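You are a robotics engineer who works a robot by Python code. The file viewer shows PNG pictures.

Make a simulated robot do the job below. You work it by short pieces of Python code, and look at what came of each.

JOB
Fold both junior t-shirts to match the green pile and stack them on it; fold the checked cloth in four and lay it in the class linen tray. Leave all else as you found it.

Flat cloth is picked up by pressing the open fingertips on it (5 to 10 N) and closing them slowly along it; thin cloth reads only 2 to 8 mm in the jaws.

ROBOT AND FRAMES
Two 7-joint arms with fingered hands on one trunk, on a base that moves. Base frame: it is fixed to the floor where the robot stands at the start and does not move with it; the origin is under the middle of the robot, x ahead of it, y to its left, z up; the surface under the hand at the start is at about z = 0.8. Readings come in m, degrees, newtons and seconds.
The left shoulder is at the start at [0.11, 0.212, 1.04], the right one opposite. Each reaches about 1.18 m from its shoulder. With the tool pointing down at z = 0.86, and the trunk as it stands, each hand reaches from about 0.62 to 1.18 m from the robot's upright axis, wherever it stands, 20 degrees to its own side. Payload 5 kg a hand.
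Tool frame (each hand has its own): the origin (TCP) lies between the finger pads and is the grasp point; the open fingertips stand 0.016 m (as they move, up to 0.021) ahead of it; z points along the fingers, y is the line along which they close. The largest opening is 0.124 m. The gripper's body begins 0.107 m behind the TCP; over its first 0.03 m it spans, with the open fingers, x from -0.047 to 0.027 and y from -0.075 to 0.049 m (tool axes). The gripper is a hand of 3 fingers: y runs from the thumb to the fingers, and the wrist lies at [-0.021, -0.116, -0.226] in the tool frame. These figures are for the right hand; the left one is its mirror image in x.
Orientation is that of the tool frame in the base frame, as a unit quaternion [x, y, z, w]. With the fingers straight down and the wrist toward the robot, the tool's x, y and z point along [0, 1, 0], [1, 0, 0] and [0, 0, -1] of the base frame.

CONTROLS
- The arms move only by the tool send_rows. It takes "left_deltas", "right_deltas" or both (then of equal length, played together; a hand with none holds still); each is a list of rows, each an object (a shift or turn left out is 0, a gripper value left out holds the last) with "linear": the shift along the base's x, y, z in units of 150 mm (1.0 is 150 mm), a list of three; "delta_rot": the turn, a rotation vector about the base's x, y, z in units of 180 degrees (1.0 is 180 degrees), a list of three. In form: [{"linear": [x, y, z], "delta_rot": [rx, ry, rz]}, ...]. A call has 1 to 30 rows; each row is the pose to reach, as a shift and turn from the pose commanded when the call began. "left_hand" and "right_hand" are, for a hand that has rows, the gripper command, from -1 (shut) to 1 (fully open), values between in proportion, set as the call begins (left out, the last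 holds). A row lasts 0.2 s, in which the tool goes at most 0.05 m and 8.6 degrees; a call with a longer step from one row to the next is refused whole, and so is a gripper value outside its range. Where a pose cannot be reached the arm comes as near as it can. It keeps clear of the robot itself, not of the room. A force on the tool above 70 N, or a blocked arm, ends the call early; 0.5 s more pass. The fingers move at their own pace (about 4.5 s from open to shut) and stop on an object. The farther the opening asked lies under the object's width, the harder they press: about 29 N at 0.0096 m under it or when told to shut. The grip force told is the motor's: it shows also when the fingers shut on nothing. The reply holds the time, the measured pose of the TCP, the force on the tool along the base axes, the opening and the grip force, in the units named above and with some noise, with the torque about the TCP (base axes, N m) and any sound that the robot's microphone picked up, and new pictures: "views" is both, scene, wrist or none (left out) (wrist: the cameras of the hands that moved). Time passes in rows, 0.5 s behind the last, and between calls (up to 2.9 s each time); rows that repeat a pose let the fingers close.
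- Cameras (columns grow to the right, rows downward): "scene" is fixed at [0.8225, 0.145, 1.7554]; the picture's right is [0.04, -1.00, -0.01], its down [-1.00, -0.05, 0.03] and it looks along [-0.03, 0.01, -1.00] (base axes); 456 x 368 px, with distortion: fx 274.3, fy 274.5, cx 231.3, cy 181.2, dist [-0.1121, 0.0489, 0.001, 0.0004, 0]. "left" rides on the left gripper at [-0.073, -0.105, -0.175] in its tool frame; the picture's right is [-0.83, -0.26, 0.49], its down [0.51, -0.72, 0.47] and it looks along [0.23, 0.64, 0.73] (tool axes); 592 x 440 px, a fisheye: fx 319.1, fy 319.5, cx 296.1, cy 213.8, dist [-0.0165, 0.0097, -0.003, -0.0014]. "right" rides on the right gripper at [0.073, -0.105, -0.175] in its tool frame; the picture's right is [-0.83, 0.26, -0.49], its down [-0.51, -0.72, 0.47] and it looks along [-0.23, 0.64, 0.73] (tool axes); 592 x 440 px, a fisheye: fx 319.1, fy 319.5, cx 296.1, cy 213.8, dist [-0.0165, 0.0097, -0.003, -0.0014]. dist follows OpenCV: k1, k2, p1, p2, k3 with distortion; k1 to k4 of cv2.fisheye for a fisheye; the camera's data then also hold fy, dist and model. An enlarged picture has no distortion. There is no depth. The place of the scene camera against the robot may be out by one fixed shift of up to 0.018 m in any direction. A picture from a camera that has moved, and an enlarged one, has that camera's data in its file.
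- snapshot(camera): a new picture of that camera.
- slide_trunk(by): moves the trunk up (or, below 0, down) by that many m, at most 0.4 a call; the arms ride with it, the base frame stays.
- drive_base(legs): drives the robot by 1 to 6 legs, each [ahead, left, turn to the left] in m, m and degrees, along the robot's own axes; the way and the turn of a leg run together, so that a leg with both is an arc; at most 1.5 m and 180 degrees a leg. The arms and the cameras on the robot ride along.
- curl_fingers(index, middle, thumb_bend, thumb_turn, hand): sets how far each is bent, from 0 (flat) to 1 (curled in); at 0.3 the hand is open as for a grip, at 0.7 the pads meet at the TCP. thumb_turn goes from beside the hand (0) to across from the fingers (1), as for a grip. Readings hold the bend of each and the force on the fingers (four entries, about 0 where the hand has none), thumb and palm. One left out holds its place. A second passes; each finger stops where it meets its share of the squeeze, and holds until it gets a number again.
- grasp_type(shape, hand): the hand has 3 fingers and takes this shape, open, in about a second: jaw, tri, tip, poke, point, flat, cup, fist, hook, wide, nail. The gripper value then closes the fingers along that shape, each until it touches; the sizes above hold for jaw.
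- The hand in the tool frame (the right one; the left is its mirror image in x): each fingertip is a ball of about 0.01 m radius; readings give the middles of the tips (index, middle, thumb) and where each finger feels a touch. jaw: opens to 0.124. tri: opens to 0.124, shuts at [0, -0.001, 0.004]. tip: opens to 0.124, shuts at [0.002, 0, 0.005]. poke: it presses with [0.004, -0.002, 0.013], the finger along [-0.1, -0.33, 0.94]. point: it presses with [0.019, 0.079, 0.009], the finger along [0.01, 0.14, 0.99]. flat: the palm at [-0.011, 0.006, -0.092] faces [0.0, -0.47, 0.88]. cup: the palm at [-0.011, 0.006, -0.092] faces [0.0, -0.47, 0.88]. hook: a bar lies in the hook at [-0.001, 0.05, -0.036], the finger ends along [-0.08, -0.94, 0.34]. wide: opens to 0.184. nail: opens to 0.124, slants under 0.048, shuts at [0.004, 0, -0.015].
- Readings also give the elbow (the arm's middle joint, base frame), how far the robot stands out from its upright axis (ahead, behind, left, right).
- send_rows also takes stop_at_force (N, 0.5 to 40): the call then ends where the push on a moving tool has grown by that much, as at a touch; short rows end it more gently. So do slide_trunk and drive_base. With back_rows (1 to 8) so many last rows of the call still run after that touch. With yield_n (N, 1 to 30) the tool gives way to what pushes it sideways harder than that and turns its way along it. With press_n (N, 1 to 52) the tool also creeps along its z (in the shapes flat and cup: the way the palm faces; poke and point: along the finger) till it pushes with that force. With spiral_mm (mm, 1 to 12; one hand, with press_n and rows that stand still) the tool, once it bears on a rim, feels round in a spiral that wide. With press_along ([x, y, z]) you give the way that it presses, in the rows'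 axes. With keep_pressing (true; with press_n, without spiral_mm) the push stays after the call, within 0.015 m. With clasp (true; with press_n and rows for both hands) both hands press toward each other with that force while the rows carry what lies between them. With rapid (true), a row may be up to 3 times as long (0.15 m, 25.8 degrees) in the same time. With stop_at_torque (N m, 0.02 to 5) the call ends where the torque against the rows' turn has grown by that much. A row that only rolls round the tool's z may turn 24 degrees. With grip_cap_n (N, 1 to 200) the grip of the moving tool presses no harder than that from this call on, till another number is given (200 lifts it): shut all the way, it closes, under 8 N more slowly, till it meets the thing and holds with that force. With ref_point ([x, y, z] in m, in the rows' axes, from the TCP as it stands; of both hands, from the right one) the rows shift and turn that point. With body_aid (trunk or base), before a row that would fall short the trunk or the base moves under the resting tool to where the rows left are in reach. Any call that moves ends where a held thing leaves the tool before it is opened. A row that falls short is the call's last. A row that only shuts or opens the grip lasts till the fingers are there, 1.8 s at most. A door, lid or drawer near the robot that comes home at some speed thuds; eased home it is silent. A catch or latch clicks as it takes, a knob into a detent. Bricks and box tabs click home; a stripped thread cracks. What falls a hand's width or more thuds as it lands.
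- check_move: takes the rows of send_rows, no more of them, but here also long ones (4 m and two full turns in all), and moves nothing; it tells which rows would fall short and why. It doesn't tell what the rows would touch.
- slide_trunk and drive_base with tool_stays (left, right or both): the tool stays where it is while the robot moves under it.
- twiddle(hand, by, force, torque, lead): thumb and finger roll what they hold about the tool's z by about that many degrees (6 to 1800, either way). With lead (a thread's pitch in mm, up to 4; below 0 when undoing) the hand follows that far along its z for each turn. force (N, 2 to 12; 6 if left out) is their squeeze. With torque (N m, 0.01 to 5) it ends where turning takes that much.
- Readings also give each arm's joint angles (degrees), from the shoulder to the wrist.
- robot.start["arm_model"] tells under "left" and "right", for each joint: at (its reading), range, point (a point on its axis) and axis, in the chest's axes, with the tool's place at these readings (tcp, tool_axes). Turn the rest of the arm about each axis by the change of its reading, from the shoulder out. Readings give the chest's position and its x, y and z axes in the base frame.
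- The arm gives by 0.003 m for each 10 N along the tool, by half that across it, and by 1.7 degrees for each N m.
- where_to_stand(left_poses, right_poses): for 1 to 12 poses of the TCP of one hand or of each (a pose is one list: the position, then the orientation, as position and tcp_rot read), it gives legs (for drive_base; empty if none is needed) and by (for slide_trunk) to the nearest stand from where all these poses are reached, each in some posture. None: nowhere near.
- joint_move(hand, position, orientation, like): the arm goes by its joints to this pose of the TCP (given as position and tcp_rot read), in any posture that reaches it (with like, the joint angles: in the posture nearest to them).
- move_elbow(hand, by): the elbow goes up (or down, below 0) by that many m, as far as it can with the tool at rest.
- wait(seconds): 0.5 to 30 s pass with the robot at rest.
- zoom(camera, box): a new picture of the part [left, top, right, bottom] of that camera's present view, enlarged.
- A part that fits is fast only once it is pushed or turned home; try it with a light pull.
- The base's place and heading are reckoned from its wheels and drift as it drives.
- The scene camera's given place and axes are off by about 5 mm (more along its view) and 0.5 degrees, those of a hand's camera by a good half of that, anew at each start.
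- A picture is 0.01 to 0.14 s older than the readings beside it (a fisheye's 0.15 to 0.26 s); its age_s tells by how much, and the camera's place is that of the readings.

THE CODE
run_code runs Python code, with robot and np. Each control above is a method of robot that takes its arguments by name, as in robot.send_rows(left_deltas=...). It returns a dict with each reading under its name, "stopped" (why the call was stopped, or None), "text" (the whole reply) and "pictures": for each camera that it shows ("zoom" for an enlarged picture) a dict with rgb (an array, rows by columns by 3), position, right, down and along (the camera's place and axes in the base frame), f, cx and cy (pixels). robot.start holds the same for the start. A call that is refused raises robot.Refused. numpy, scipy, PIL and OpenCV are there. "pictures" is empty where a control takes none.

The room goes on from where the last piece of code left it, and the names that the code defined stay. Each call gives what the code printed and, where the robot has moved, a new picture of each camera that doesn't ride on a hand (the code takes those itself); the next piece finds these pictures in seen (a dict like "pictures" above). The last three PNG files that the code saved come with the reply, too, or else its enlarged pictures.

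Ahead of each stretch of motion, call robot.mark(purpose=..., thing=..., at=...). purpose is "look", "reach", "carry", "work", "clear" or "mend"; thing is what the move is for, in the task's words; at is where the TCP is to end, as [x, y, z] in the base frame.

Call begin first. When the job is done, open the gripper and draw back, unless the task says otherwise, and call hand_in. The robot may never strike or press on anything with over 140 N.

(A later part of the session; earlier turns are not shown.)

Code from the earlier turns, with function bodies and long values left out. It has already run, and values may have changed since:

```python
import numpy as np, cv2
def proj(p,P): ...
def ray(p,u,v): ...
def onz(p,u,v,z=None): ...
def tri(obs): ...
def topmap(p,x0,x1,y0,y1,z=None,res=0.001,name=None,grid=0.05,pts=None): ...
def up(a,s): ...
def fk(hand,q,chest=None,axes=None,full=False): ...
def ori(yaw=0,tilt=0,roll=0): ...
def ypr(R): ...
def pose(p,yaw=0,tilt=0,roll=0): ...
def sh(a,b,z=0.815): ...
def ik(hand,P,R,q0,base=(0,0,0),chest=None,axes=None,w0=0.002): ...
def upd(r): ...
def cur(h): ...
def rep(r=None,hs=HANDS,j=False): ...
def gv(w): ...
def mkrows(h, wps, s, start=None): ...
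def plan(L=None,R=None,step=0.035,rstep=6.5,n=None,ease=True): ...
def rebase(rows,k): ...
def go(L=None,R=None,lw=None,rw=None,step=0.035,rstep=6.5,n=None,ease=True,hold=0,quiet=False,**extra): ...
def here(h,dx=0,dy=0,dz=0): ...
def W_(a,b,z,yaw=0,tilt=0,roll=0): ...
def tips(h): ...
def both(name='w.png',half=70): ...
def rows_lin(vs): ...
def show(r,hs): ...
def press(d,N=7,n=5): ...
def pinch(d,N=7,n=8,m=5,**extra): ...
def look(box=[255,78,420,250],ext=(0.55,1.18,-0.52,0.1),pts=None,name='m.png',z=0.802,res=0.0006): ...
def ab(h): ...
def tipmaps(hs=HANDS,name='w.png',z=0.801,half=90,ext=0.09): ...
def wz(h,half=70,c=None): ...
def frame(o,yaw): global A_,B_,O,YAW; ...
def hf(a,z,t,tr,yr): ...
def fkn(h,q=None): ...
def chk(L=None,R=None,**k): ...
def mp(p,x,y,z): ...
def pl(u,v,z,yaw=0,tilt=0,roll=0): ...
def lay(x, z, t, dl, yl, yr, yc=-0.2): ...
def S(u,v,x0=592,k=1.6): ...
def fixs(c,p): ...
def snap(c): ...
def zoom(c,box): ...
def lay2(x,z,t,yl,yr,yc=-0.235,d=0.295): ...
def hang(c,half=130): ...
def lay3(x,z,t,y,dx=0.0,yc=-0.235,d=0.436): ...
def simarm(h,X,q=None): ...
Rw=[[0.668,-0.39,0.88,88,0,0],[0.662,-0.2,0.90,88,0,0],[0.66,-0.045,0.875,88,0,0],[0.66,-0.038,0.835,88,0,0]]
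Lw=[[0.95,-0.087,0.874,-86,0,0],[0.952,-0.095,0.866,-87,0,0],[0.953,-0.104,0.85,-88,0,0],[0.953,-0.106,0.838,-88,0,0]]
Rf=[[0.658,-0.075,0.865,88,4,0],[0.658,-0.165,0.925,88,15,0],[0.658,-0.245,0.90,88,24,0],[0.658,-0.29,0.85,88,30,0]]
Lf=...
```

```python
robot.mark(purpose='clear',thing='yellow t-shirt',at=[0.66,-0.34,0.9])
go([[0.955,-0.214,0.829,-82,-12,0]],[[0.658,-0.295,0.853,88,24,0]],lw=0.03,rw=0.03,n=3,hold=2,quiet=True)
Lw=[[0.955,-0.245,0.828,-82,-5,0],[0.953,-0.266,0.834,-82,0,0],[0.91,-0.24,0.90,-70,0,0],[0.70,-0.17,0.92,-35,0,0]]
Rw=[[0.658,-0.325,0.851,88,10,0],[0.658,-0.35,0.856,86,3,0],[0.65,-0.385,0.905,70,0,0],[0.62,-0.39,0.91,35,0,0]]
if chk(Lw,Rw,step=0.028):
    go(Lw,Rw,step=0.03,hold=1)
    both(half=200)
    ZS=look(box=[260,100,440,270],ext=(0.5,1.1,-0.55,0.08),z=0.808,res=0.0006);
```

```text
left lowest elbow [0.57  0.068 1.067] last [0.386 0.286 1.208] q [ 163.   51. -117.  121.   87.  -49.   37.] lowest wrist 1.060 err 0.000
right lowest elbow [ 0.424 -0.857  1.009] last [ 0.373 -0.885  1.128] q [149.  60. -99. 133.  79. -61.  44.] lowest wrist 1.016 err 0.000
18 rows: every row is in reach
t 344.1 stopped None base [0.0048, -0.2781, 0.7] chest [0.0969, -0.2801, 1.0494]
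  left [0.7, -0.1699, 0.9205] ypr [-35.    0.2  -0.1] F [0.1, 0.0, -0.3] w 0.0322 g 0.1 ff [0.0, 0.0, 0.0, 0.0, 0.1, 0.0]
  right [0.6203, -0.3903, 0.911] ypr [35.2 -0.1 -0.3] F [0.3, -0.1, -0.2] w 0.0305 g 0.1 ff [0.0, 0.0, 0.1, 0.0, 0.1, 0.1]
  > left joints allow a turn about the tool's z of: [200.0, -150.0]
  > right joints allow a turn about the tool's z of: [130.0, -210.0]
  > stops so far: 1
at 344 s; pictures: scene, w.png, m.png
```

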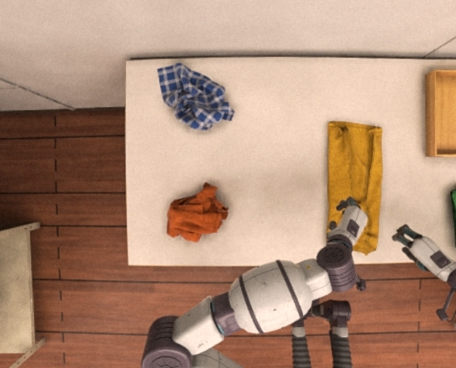

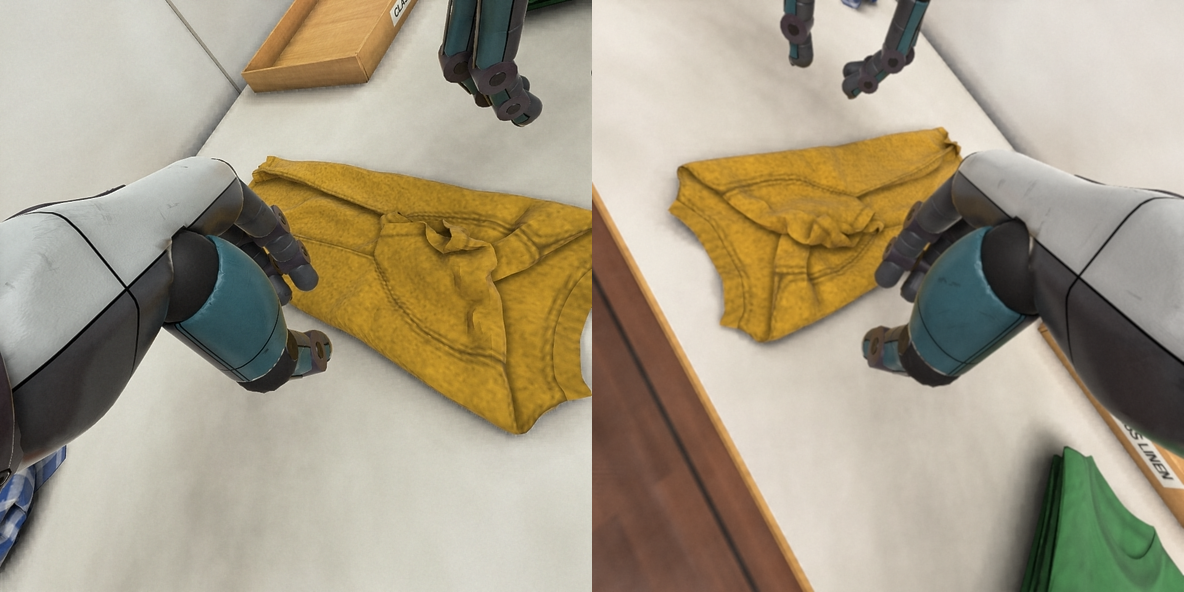

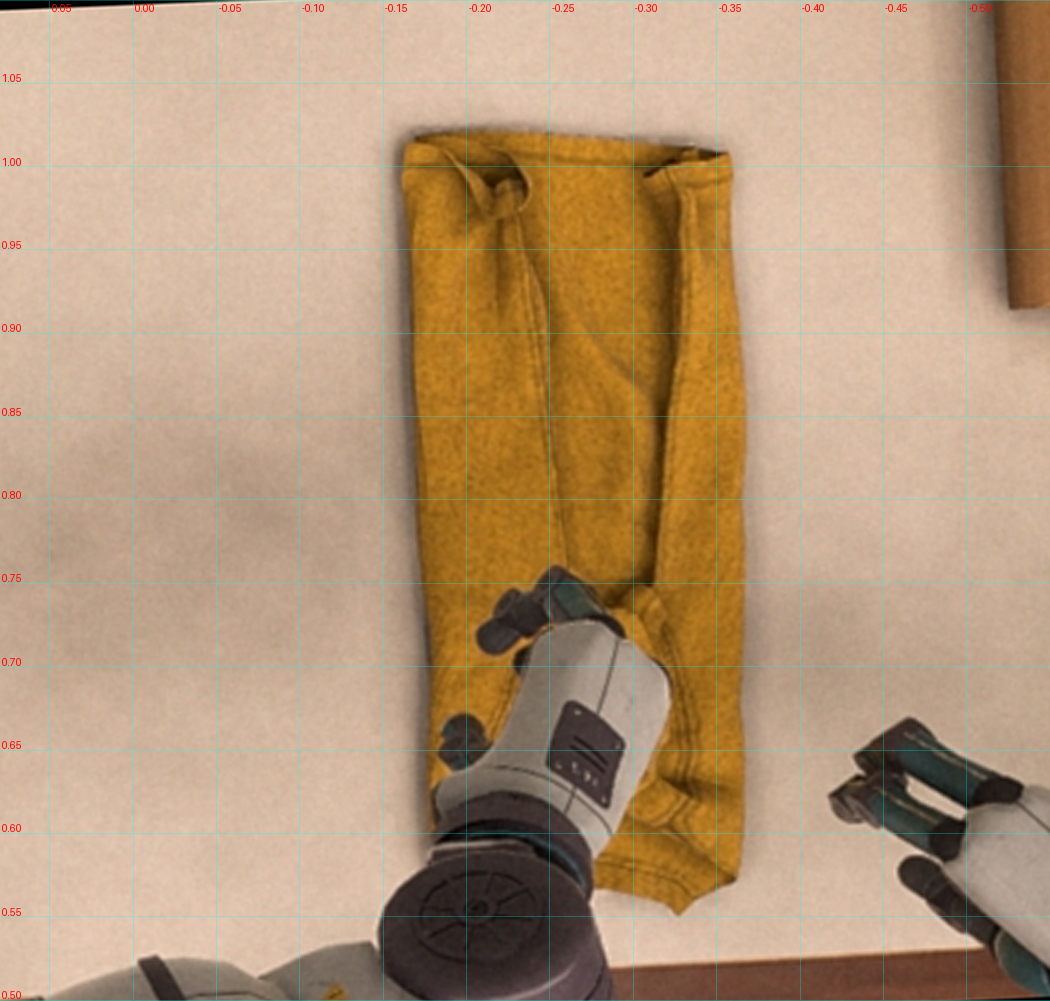

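```python
Lw=[[0.605,-0.197,0.89,-25,0,0],[0.593,-0.202,0.845,-24,0,0]]
Rw=[[0.597,-0.347,0.89,25,0,0],[0.593,-0.339,0.845,24,0,0]]
Lf=[[0.62,-0.2,0.86,-24,-2,0],[0.70,-0.199,0.935,-24,-7,0],[0.79,-0.197,0.955,-24,-12,0],[0.89,-0.195,0.91,-24,-18,0],[0.958,-0.193,0.84,-24,-22,0]]
Rf=[[q[0],q[1]-0.137,q[2],24,q[4],0] for q in Lf]
if chk(Lw+Lf,Rw+Rf,step=0.03):
    robot.mark(purpose='reach',thing='yellow t-shirt',at=[0.593,-0.339,0.815])
    go(Lw,Rw,lw=0.04,rw=0.04,step=0.028,hold=1)
    tipmaps(z=0.806)
```

```text
left lowest elbow [0.567 0.065 1.106] last [0.567 0.065 1.106] q [ 138.   20. -103.   57.   99.  -73.   12.] lowest wrist 1.072 err 0.000
right lowest elbow [ 0.577 -0.604  1.098] last [ 0.577 -0.604  1.098] q [ 137.   18. -100.   57.   97.  -74.   15.] lowest wrist 1.072 err 0.000
24 rows: every row is in reach
t 346.1 stopped None base [0.0048, -0.2781, 0.7] chest [0.0962, -0.2804, 1.0516]
  left [0.5927, -0.2027, 0.8451] ypr [-24.   -0.2  -0.1] F [0.1, 0.1, -0.3] w 0.0413 g 0.1 ff [0.0, 0.0, 0.0, 0.1, 0.0, 0.1]
  right [0.592, -0.339, 0.8446] ypr [24.1  0.2  0.1] F [0.3, -0.2, -0.1] w 0.0393 g 0.1 ff [0.0, 0.1, 0.0, 0.0, 0.0, 0.0]
  > left joints allow a turn about the tool's z of: [230.0, -100.0]
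  > right joints allow a turn about the tool's z of: [100.0, -230.0]
  > stops so far: 1
at 346 s; pictures: scene, w.png
```

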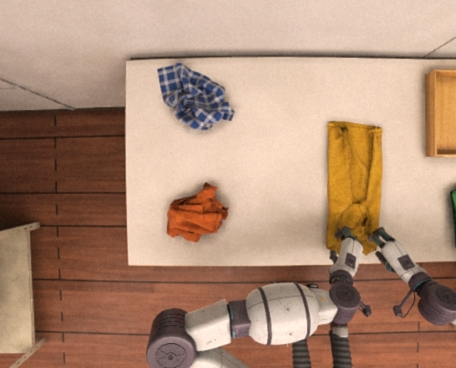

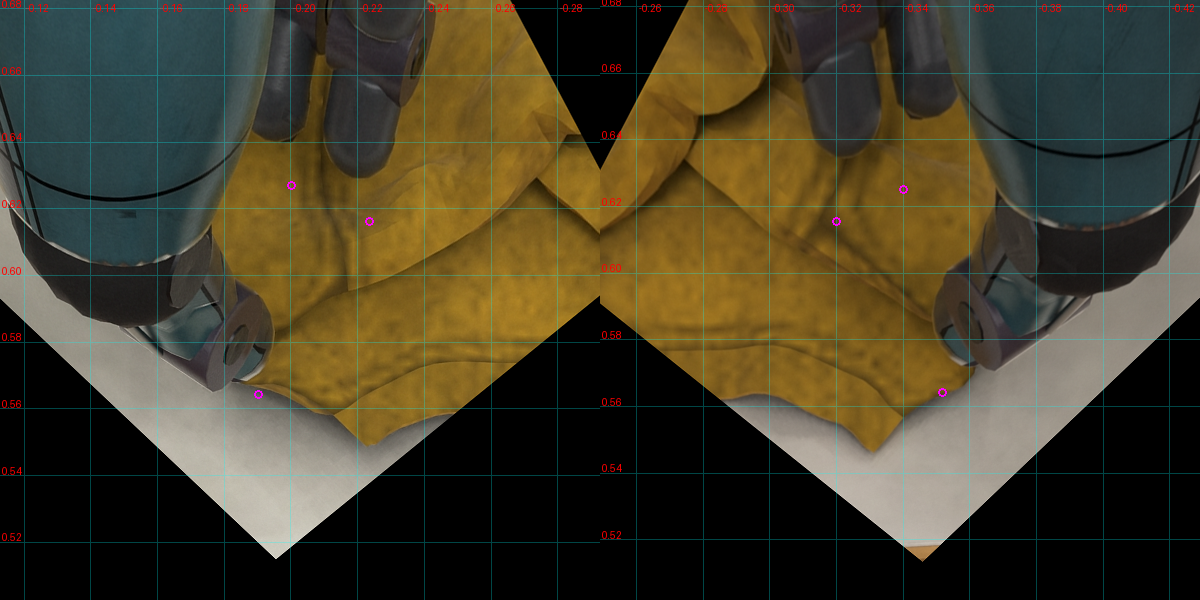

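```python
press({'left':[0.001,0.0,-0.026],'right':[0.001,0.0,-0.026]},N=6,n=5)
pinch({'left':[0.018,-0.002,0],'right':[0.018,0.002,0]},N=6,n=9,m=6,grip_cap_n=16);rep(j=True)
both(name='w0.png',half=70)
robot.mark(purpose='work',thing='yellow t-shirt',at=[0.958,-0.33,0.84])
Lf=[[0.63,-0.202,0.86,-24,-2,0],[0.70,-0.2,0.93,-24,-7,0],[0.79,-0.198,0.955,-24,-12,0]]
Rf=[[q[0],q[1]-0.135,q[2],24,q[4],0] for q in Lf]
if chk(Lf,Rf,step=0.025):
    go(Lf,Rf,step=0.025)
    both(half=200)
```

```text
t 347.5 stopped None base [0.0048, -0.2781, 0.7] chest [0.0957, -0.2804, 1.0517]
  left [0.5942, -0.2023, 0.8162] ypr [-24.    0.4  -0.1] F [0.1, 0.6, 6.1] w 0.0405 g 0.0 ff [0.1, 0.0, 0.0, 0.0, 0.1, 0.1]
  right [0.5933, -0.3385, 0.8159] ypr [24.1  0.7  0.2] F [0.1, -1.2, 7.1] w 0.0396 g 0.0 ff [0.0, 0.0, 0.0, 0.1, 0.1, 0.0]
  > stops so far: 1
t 349.8 stopped None base [0.0048, -0.2781, 0.7] chest [0.0959, -0.2805, 1.0516]
  left [0.6117, -0.2047, 0.8167] ypr [-24.1   0.1  -0.2] F [0.9, -1.5, 6.7] w 0.0 g 14.0 ff [0.0, 0.0, 0.1, 0.0, 0.0, 0.0]
  right [0.6109, -0.3367, 0.8163] ypr [24.2  0.4  0.1] F [0.3, 0.9, 4.6] w 0.0 g 16.1 ff [0.1, 0.0, 0.0, 0.1, 0.0, 0.0]
  > stops so far: 1
t 349.8 stopped None base [0.0048, -0.2781, 0.7] chest [0.0959, -0.2805, 1.0516]
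  left [0.6117, -0.2047, 0.8167] ypr [-24.1   0.1  -0.2] F [0.9, -1.5, 6.7] w 0.0 g 14.0 ff [0.0, 0.0, 0.1, 0.0, 0.0, 0.0]
    q [142.4, 52.2, -104.9, 136.3, 58.5, -64.1, 69.0] el [0.421, 0.2911, 1.1071] tips [[-0.0082, 0.0048, 0.0061], [0.0162, 0.0051, 0.0046], [0.0004, -0.0138, 0.0054]]
  right [0.6109, -0.3367, 0.8163] ypr [24.2  0.4  0.1] F [0.3, 0.9, 4.6] w 0.0 g 16.1 ff [0.1, 0.0, 0.0, 0.1, 0.0, 0.0]
    q [140.0, 50.7, -102.3, 136.4, 57.4, -66.6, 70.8] el [0.4412, -0.838, 1.0971] tips [[0.0085, 0.0053, 0.0067], [-0.0164, 0.006, 0.0055], [0.0001, -0.0141, 0.004]]
left lowest elbow [0.42  0.29  1.112] last [0.478 0.207 1.176] q [150.  39. -99.  99.  92. -71.  37.] lowest wrist 1.052 err 0.000
right lowest elbow [ 0.44  -0.837  1.103] last [ 0.497 -0.75   1.168] q [148.  37. -97.  99.  90. -73.  39.] lowest wrist 1.051 err 0.000
12 rows: every row is in reach
t 353.3 stopped None base [0.0048, -0.2781, 0.7] chest [0.0965, -0.2803, 1.0513]
  left [0.7903, -0.1974, 0.9513] ypr [-23.8 -12.2   0.4] F [0.0, -0.2, -0.1] w 0.0 g 16.2 ff [0.0, 0.0, 0.0, 0.1, 0.0, 0.0]
  right [0.79, -0.333, 0.9527] ypr [ 24.  -12.3   0.1] F [0.3, 0.6, -0.5] w 0.0 g 15.9 ff [0.0, 0.1, 0.0, 0.0, 0.0, 0.0]
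  > left joints allow a turn about the tool's z of: [130.0, -40.0]
  > right joints allow a turn about the tool's z of: [40.0, -130.0]
  > stops so far: 1
at 355 s; pictures: scene, w0.png, w.png
```

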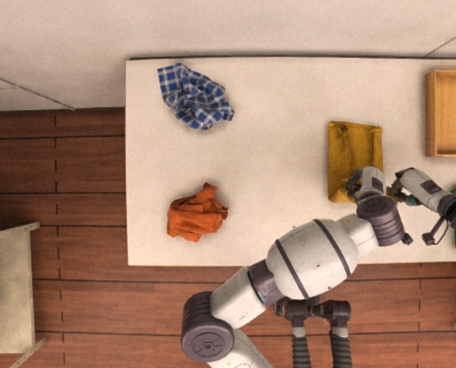

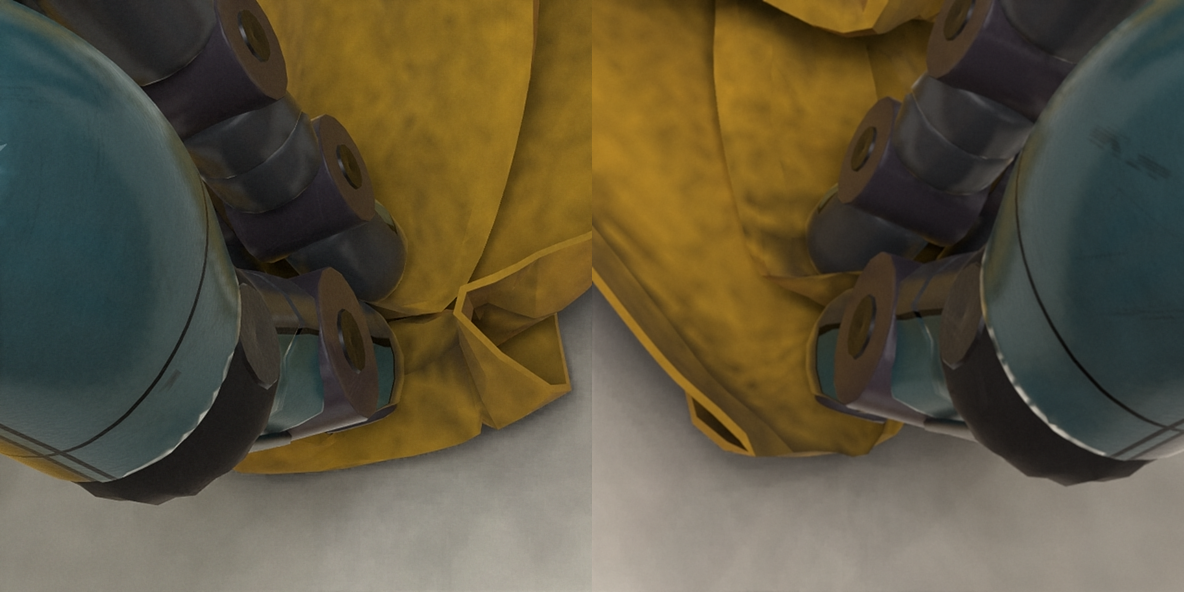

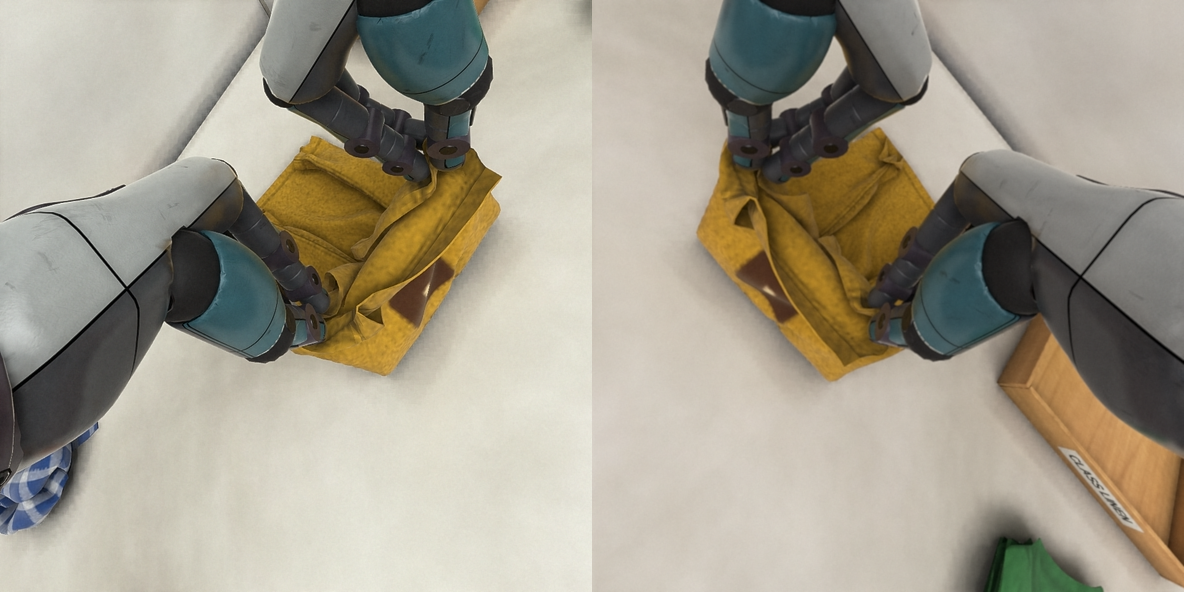

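```python
Lf=[[0.835,-0.197,0.978,-24,-14,0],[0.90,-0.195,0.94,-24,-18,0],[0.945,-0.193,0.885,-24,-21,0],[0.96,-0.192,0.842,-24,-22,0]]
Rf=[[q[0]-0.003,q[1]-0.135,q[2],24,q[4],0] for q in Lf]
if chk(Lf,Rf,step=0.022):
    go(Lf,Rf,step=0.022,hold=1)
    both(half=200)
    ZS=look(box=[300,100,410,215],ext=(0.72,1.1,-0.45,-0.08),z=0.812,res=0.0005);
```

```text
left lowest elbow [0.568 0.064 1.101] last [0.568 0.064 1.101] q [ 137.   20. -100.   57.   98.  -74.   12.] lowest wrist 1.094 err 0.000
right lowest elbow [ 0.577 -0.603  1.096] last [ 0.577 -0.603  1.096] q [136.  18. -98.  57.  95. -75.  15.] lowest wrist 1.094 err 0.000
14 rows: every row is in reach
t 358.0 stopped None base [0.0048, -0.2781, 0.7] chest [0.0963, -0.2804, 1.0518]
  left [0.96, -0.192, 0.8426] ypr [-24.  -21.8  -0.3] F [-0.3, -0.3, 0.5] w 0.0 g 16.1 ff [0.1, 0.0, 0.0, 0.1, 0.1, 0.0]
  right [0.9576, -0.3269, 0.8421] ypr [ 23.9 -22.   -0.3] F [0.5, 0.2, -0.5] w 0.0 g 15.8 ff [0.1, 0.0, 0.0, 0.1, 0.0, 0.0]
  > left joints allow a turn about the tool's z of: [50.0, -30.0]
  > right joints allow a turn about the tool's z of: [30.0, -50.0]
  > stops so far: 1
at 358 s; pictures: scene, w.png, m.png
```

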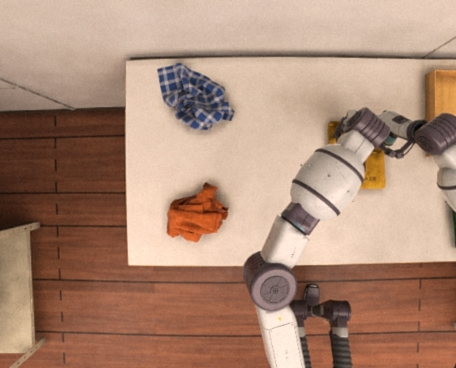

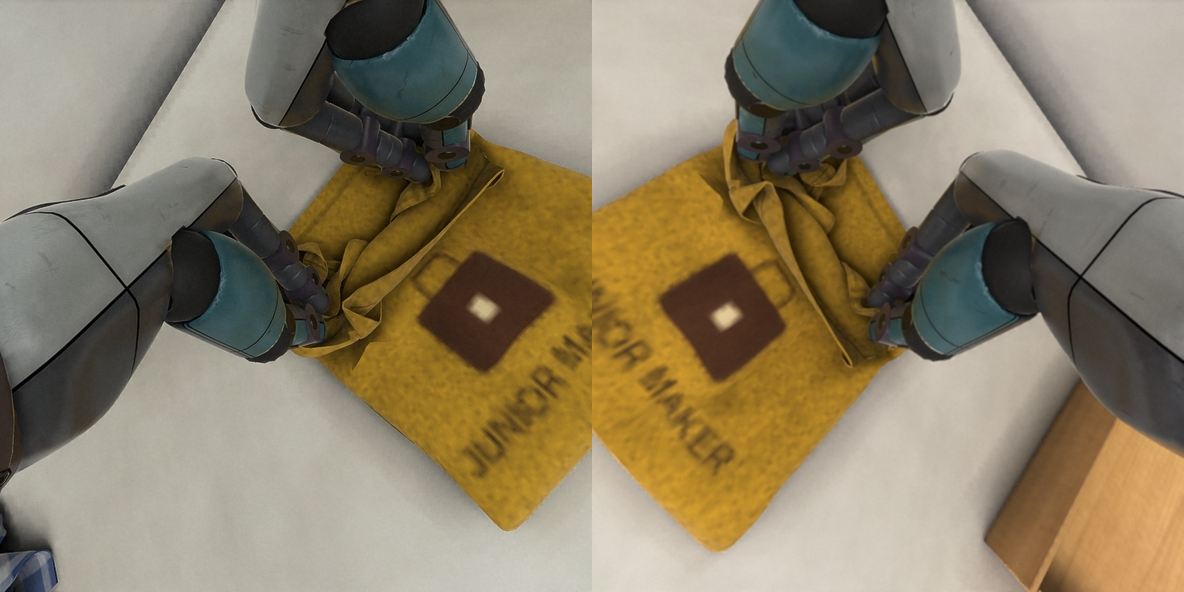

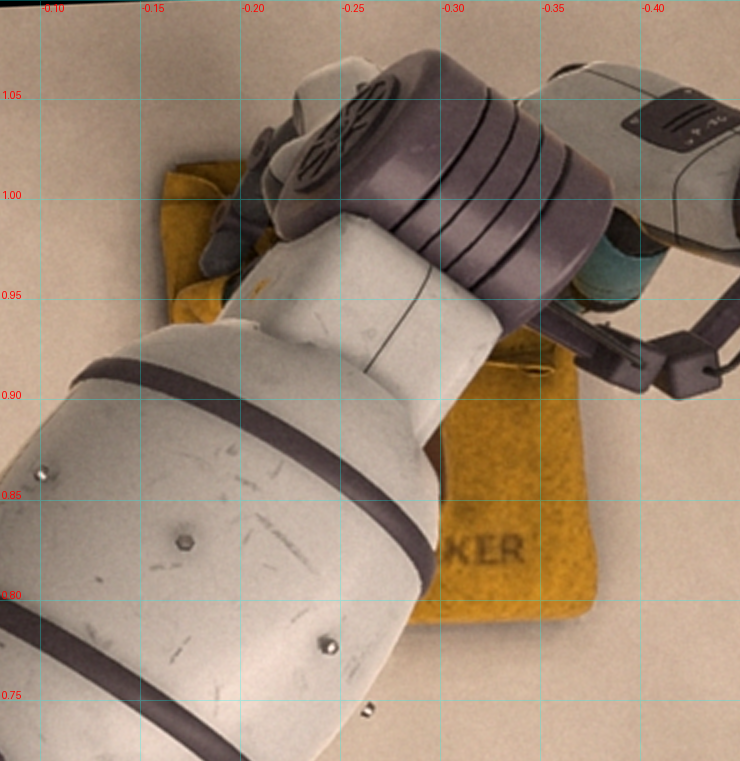

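```python
rep()
look([260,100,440,270], ext=(0.5,1.1,-0.55,0.08))
both('b.png',0.2) if False else None
```

```text
t 358.0 stopped None base [0.0048, -0.2781, 0.7] chest [0.0963, -0.2804, 1.0518]
  left [0.96, -0.192, 0.8426] ypr [-24.  -21.8  -0.3] F [-0.3, -0.3, 0.5] w 0.0 g 16.1 ff [0.1, 0.0, 0.0, 0.1, 0.1, 0.0]
  right [0.9576, -0.3269, 0.8421] ypr [ 23.9 -22.   -0.3] F [0.5, 0.2, -0.5] w 0.0 g 15.8 ff [0.1, 0.0, 0.0, 0.1, 0.0, 0.0]
at 358 s; pictures: m.png
```

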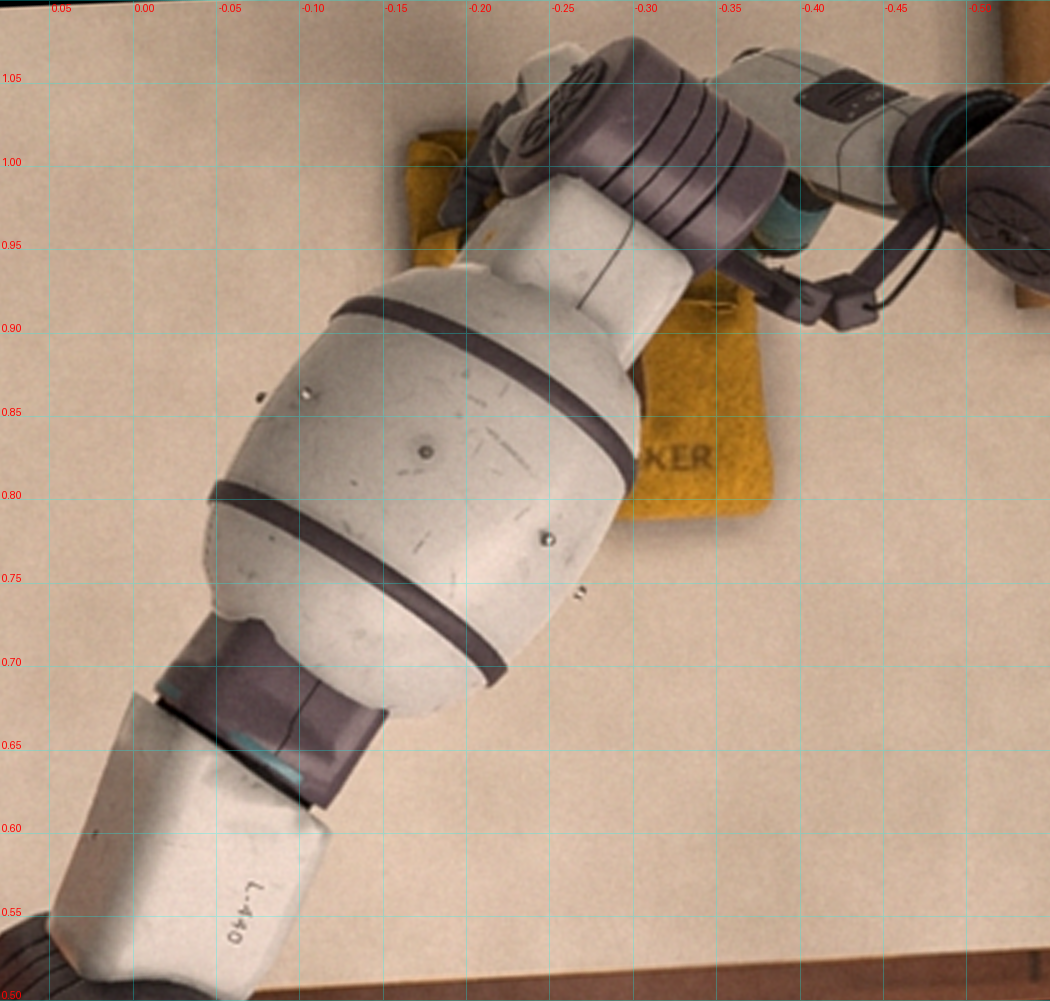

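```python
pL=snap('left'); pR=snap('right')
from PIL import Image
Image.fromarray(up(np.hstack([pL['rgb'],pR['rgb']]),1.5) if True else 0).save('a.png') if isinstance(up(pL['rgb'],1.5),np.ndarray) else up(np.hstack([pL['rgb'],pR['rgb']]),1.5).save('a.png')
both('w.png',90)
print(tips('left')); print(tips('right'))
```

```text
[[ 0.9577138  -0.20328175  0.83627344]
 [ 0.96653651 -0.17840566  0.83847109]
 [ 0.94815332 -0.18715093  0.84265183]]
[[ 0.9562148  -0.31726596  0.83549345]
 [ 0.96572346 -0.34049741  0.83730315]
 [ 0.94363457 -0.33319725  0.84234779]]
at 358 s; pictures: a.png, w.png
```

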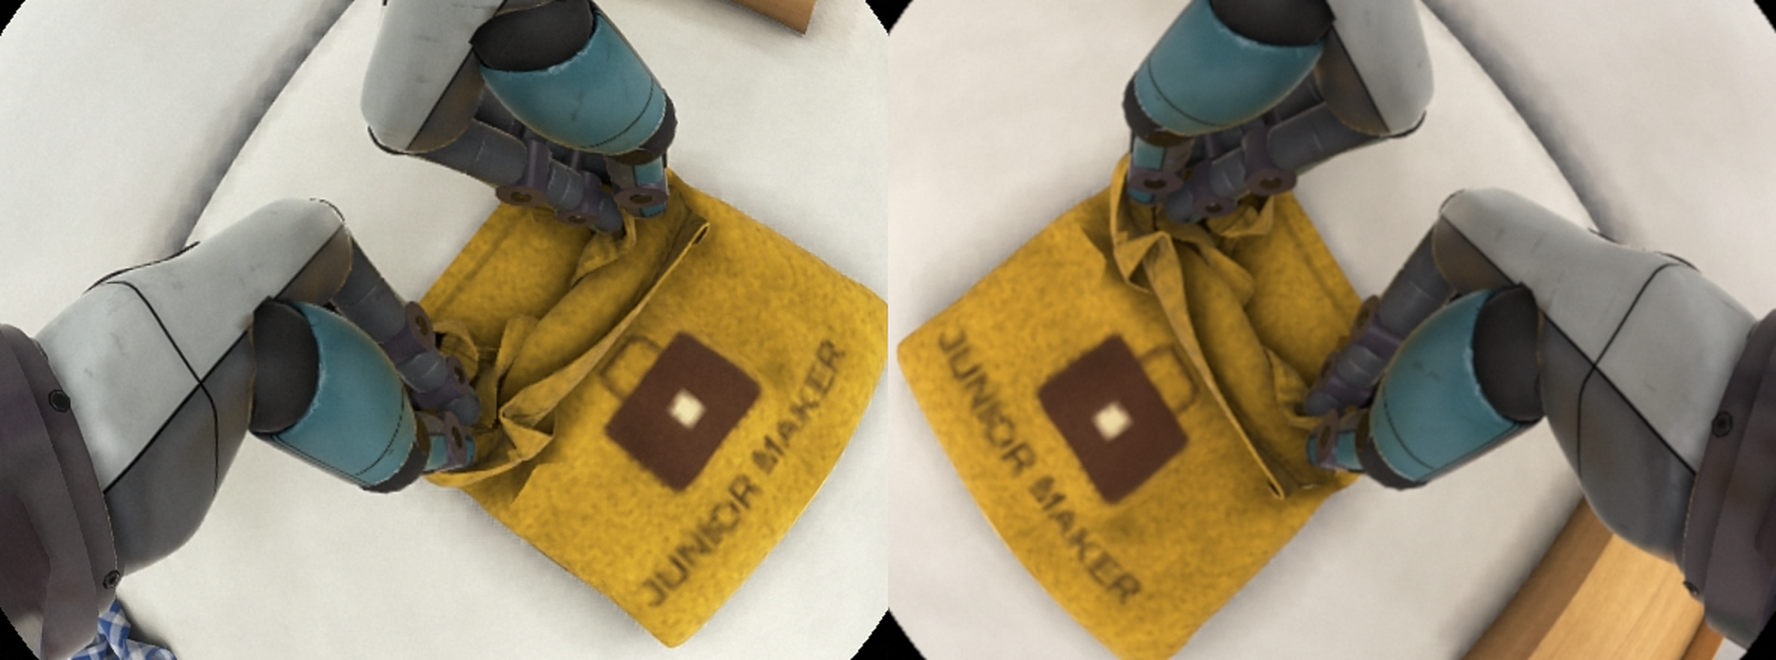

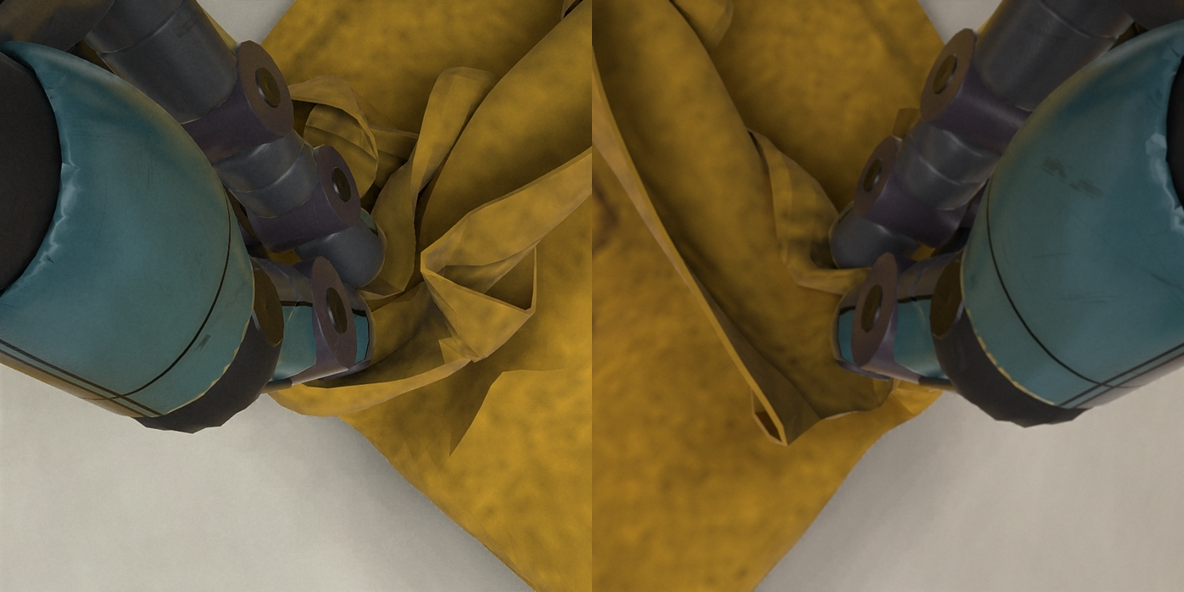

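```python
ims=[]
for p in (pL,pR):
    im=topmap(p,0.76,1.06,-0.40,-0.13,z=0.83,res=0.0005)
    ims.append(np.array(im))
Image.fromarray(np.hstack(ims)).save('m.png')
```

```text
at 358 s; pictures: m.png
```

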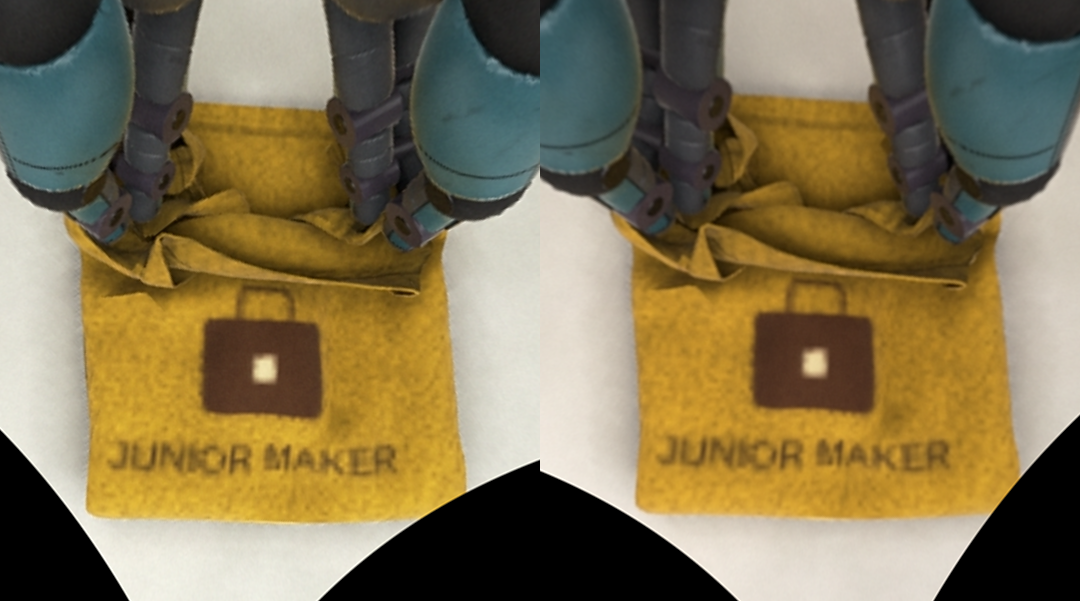

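```python
Lw=[[0.970,-0.196,0.845,-24,-22,0],[0.975,-0.192,0.89,-24,-15,0],[0.87,-0.19,0.90,-50,0,8],[0.825,-0.262,0.865,-85,0,14],[0.825,-0.262,0.84,-85,0,14]]
Rw=[[0.968,-0.323,0.845,24,-22,0],[0.973,-0.327,0.89,24,-15,0],[0.95,-0.335,0.91,50,-5,5],[0.90,-0.268,0.89,85,0,10],[0.89,-0.268,0.86,85,0,10]]
print(chk(Lw,Rw))
```

```text
left lowest elbow [0.508 0.199 1.064] last [0.508 0.199 1.064] q [132.  38. -92.  95. 102. -51. -36.] lowest wrist 1.064 err 0.000
right lowest elbow [ 0.572 -0.631  1.03 ] last [ 0.572 -0.631  1.03 ] q [126.  22. -80.  60. 117. -78. -45.] lowest wrist 1.078 err 0.000
16 rows: every row is in reach
True
at 358 s; pictures: scene
```

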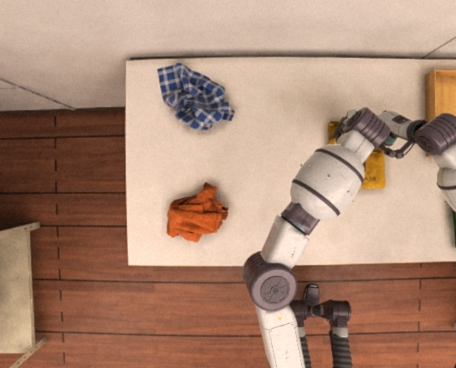

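```python
robot.mark(purpose='clear',thing='yellow junior t-shirt',at=[0.975,-0.26,0.89])
go([Lw[0],[0.975,-0.194,0.865,-24,-20,0]],[Rw[0],[0.973,-0.325,0.865,24,-20,0]],lw=0.03,rw=0.03,n=7,quiet=True)
robot.mark(purpose='reach',thing='yellow junior t-shirt',at=[0.825,-0.262,0.845])
go(Lw[1:4],Rw[1:4],lw=0.10,rw=0.115)
pL=snap('left'); pR=snap('right')
def pair(name='a.png',s=1.5):
    global pL,pR
    pL=snap('left'); pR=snap('right')
    a=Image.fromarray(np.hstack([pL['rgb'],pR['rgb']]));a.resize((int(a.width*s),int(a.height*s)),Image.LANCZOS).save(name)
pair()
```

```text
t 363.5 stopped None base [0.0048, -0.2781, 0.7] chest [0.0967, -0.2803, 1.0502]
  left [0.8255, -0.2612, 0.8657] ypr [-84.7   0.3  13.8] F [0.3, 0.0, 0.0] w 0.1 g 0.0 ff [0.1, 0.0, 0.0, 0.0, 0.0, 0.0]
  right [0.9, -0.2684, 0.8905] ypr [85.1  0.   9.8] F [0.3, -0.2, -0.3] w 0.1159 g 0.0 ff [0.0, 0.0, 0.0, 0.1, 0.0, 0.1]
  > left joints allow a turn about the tool's z of: [110.0, -140.0]
  > right joints allow a turn about the tool's z of: [80.0, -40.0]
  > stops so far: 1
at 363 s; pictures: scene, a.png
```

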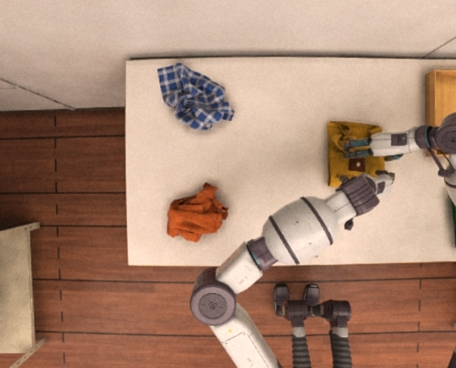

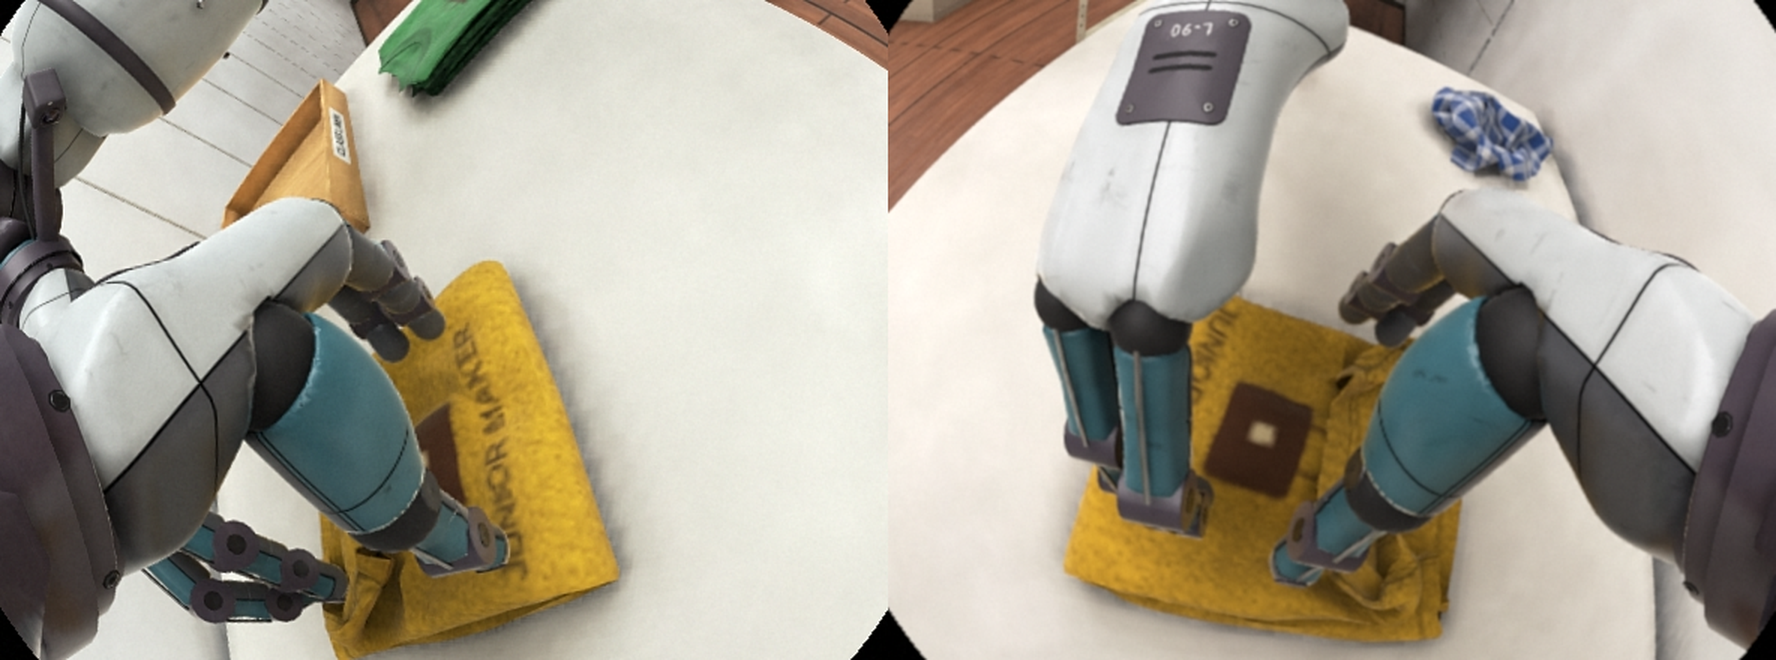

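```python
look([300,105,410,205], ext=(0.74,1.08,-0.44,-0.10),z=0.825,res=0.0004)
p=zoom('right',[170,170,450,440]);Image.fromarray(p['rgb']).save('a.png')
topmap(p,0.76,1.06,-0.40,-0.13,z=0.83,res=0.0004,name='w.png',pts=list(tips('right'))+list(tips('left')))
```

```text
at 363 s; pictures: m.png, a.png, w.png
```

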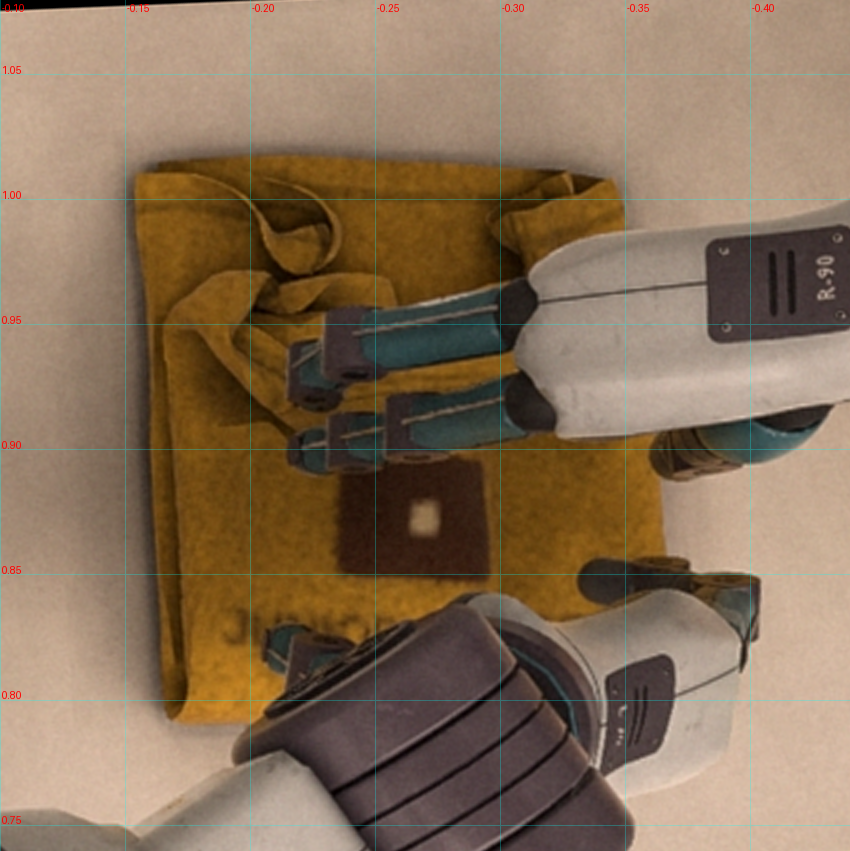

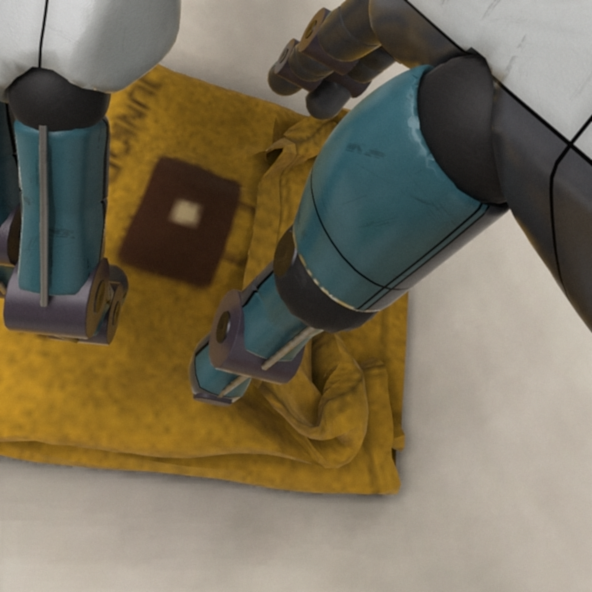

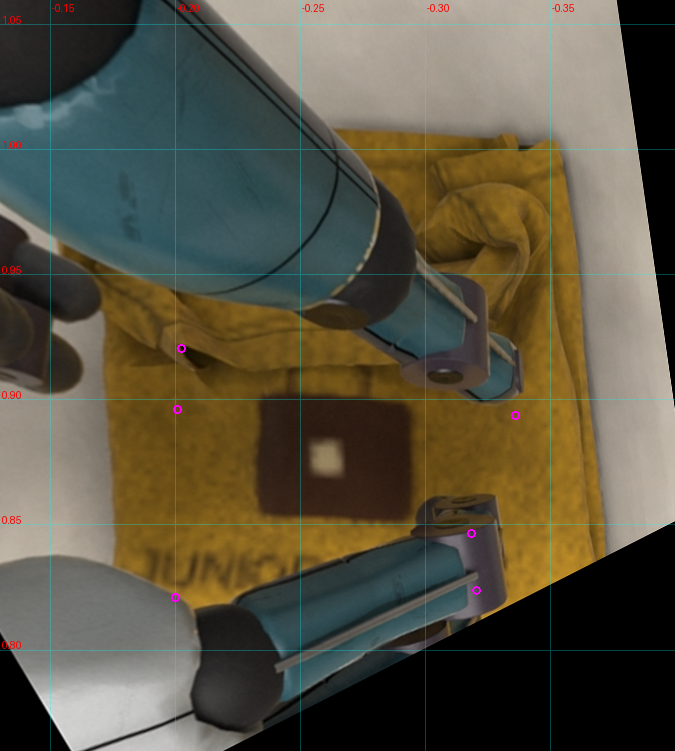

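```python
robot.mark(purpose='work',thing='yellow junior t-shirt',at=[1.03,-0.26,0.835])
go([[0.818,-0.264,0.845,-92,0,14],[0.818,-0.264,0.828,-92,0,14]],[[0.880,-0.263,0.865,97,0,10],[0.878,-0.263,0.838,97,0,10]],rw=0.098,quiet=True)
r=upd(robot.send_rows(left_deltas=rows_lin([[0,0,0]]*4),press_n=6,press_along=[0,0,-1],keep_pressing=True));show(r,['left','right'])
print(tips('left'),tips('right'))
pair()
```

```text
t 366.0 stopped None base [0.0048, -0.2781, 0.7] chest [0.0966, -0.2802, 1.0504]
  left [0.8177, -0.2642, 0.8211] ypr [-92.    0.1  14.4] F [0.1, 0.3, 3.2] w 0.1001 g 0.1 ff [0.1, 0.0, 0.1, 0.0, 0.0, 0.0]
  right [0.8773, -0.2625, 0.8378] ypr [96.8  0.  10.2] F [0.3, -0.2, -0.1] w 0.0987 g 0.1 ff [0.1, 0.1, 0.0, 0.1, 0.0, 0.0]
  > stops so far: 1
[[ 0.808877   -0.32344285  0.81420147]
 [ 0.83140651 -0.32360956  0.82017504]
 [ 0.82101901 -0.20318562  0.81666152]] [[ 0.86097317 -0.2055286   0.83375104]
 [ 0.88494847 -0.20327589  0.83032029]
 [ 0.88368842 -0.32125491  0.83442083]]
at 366 s; pictures: scene, a.png
```

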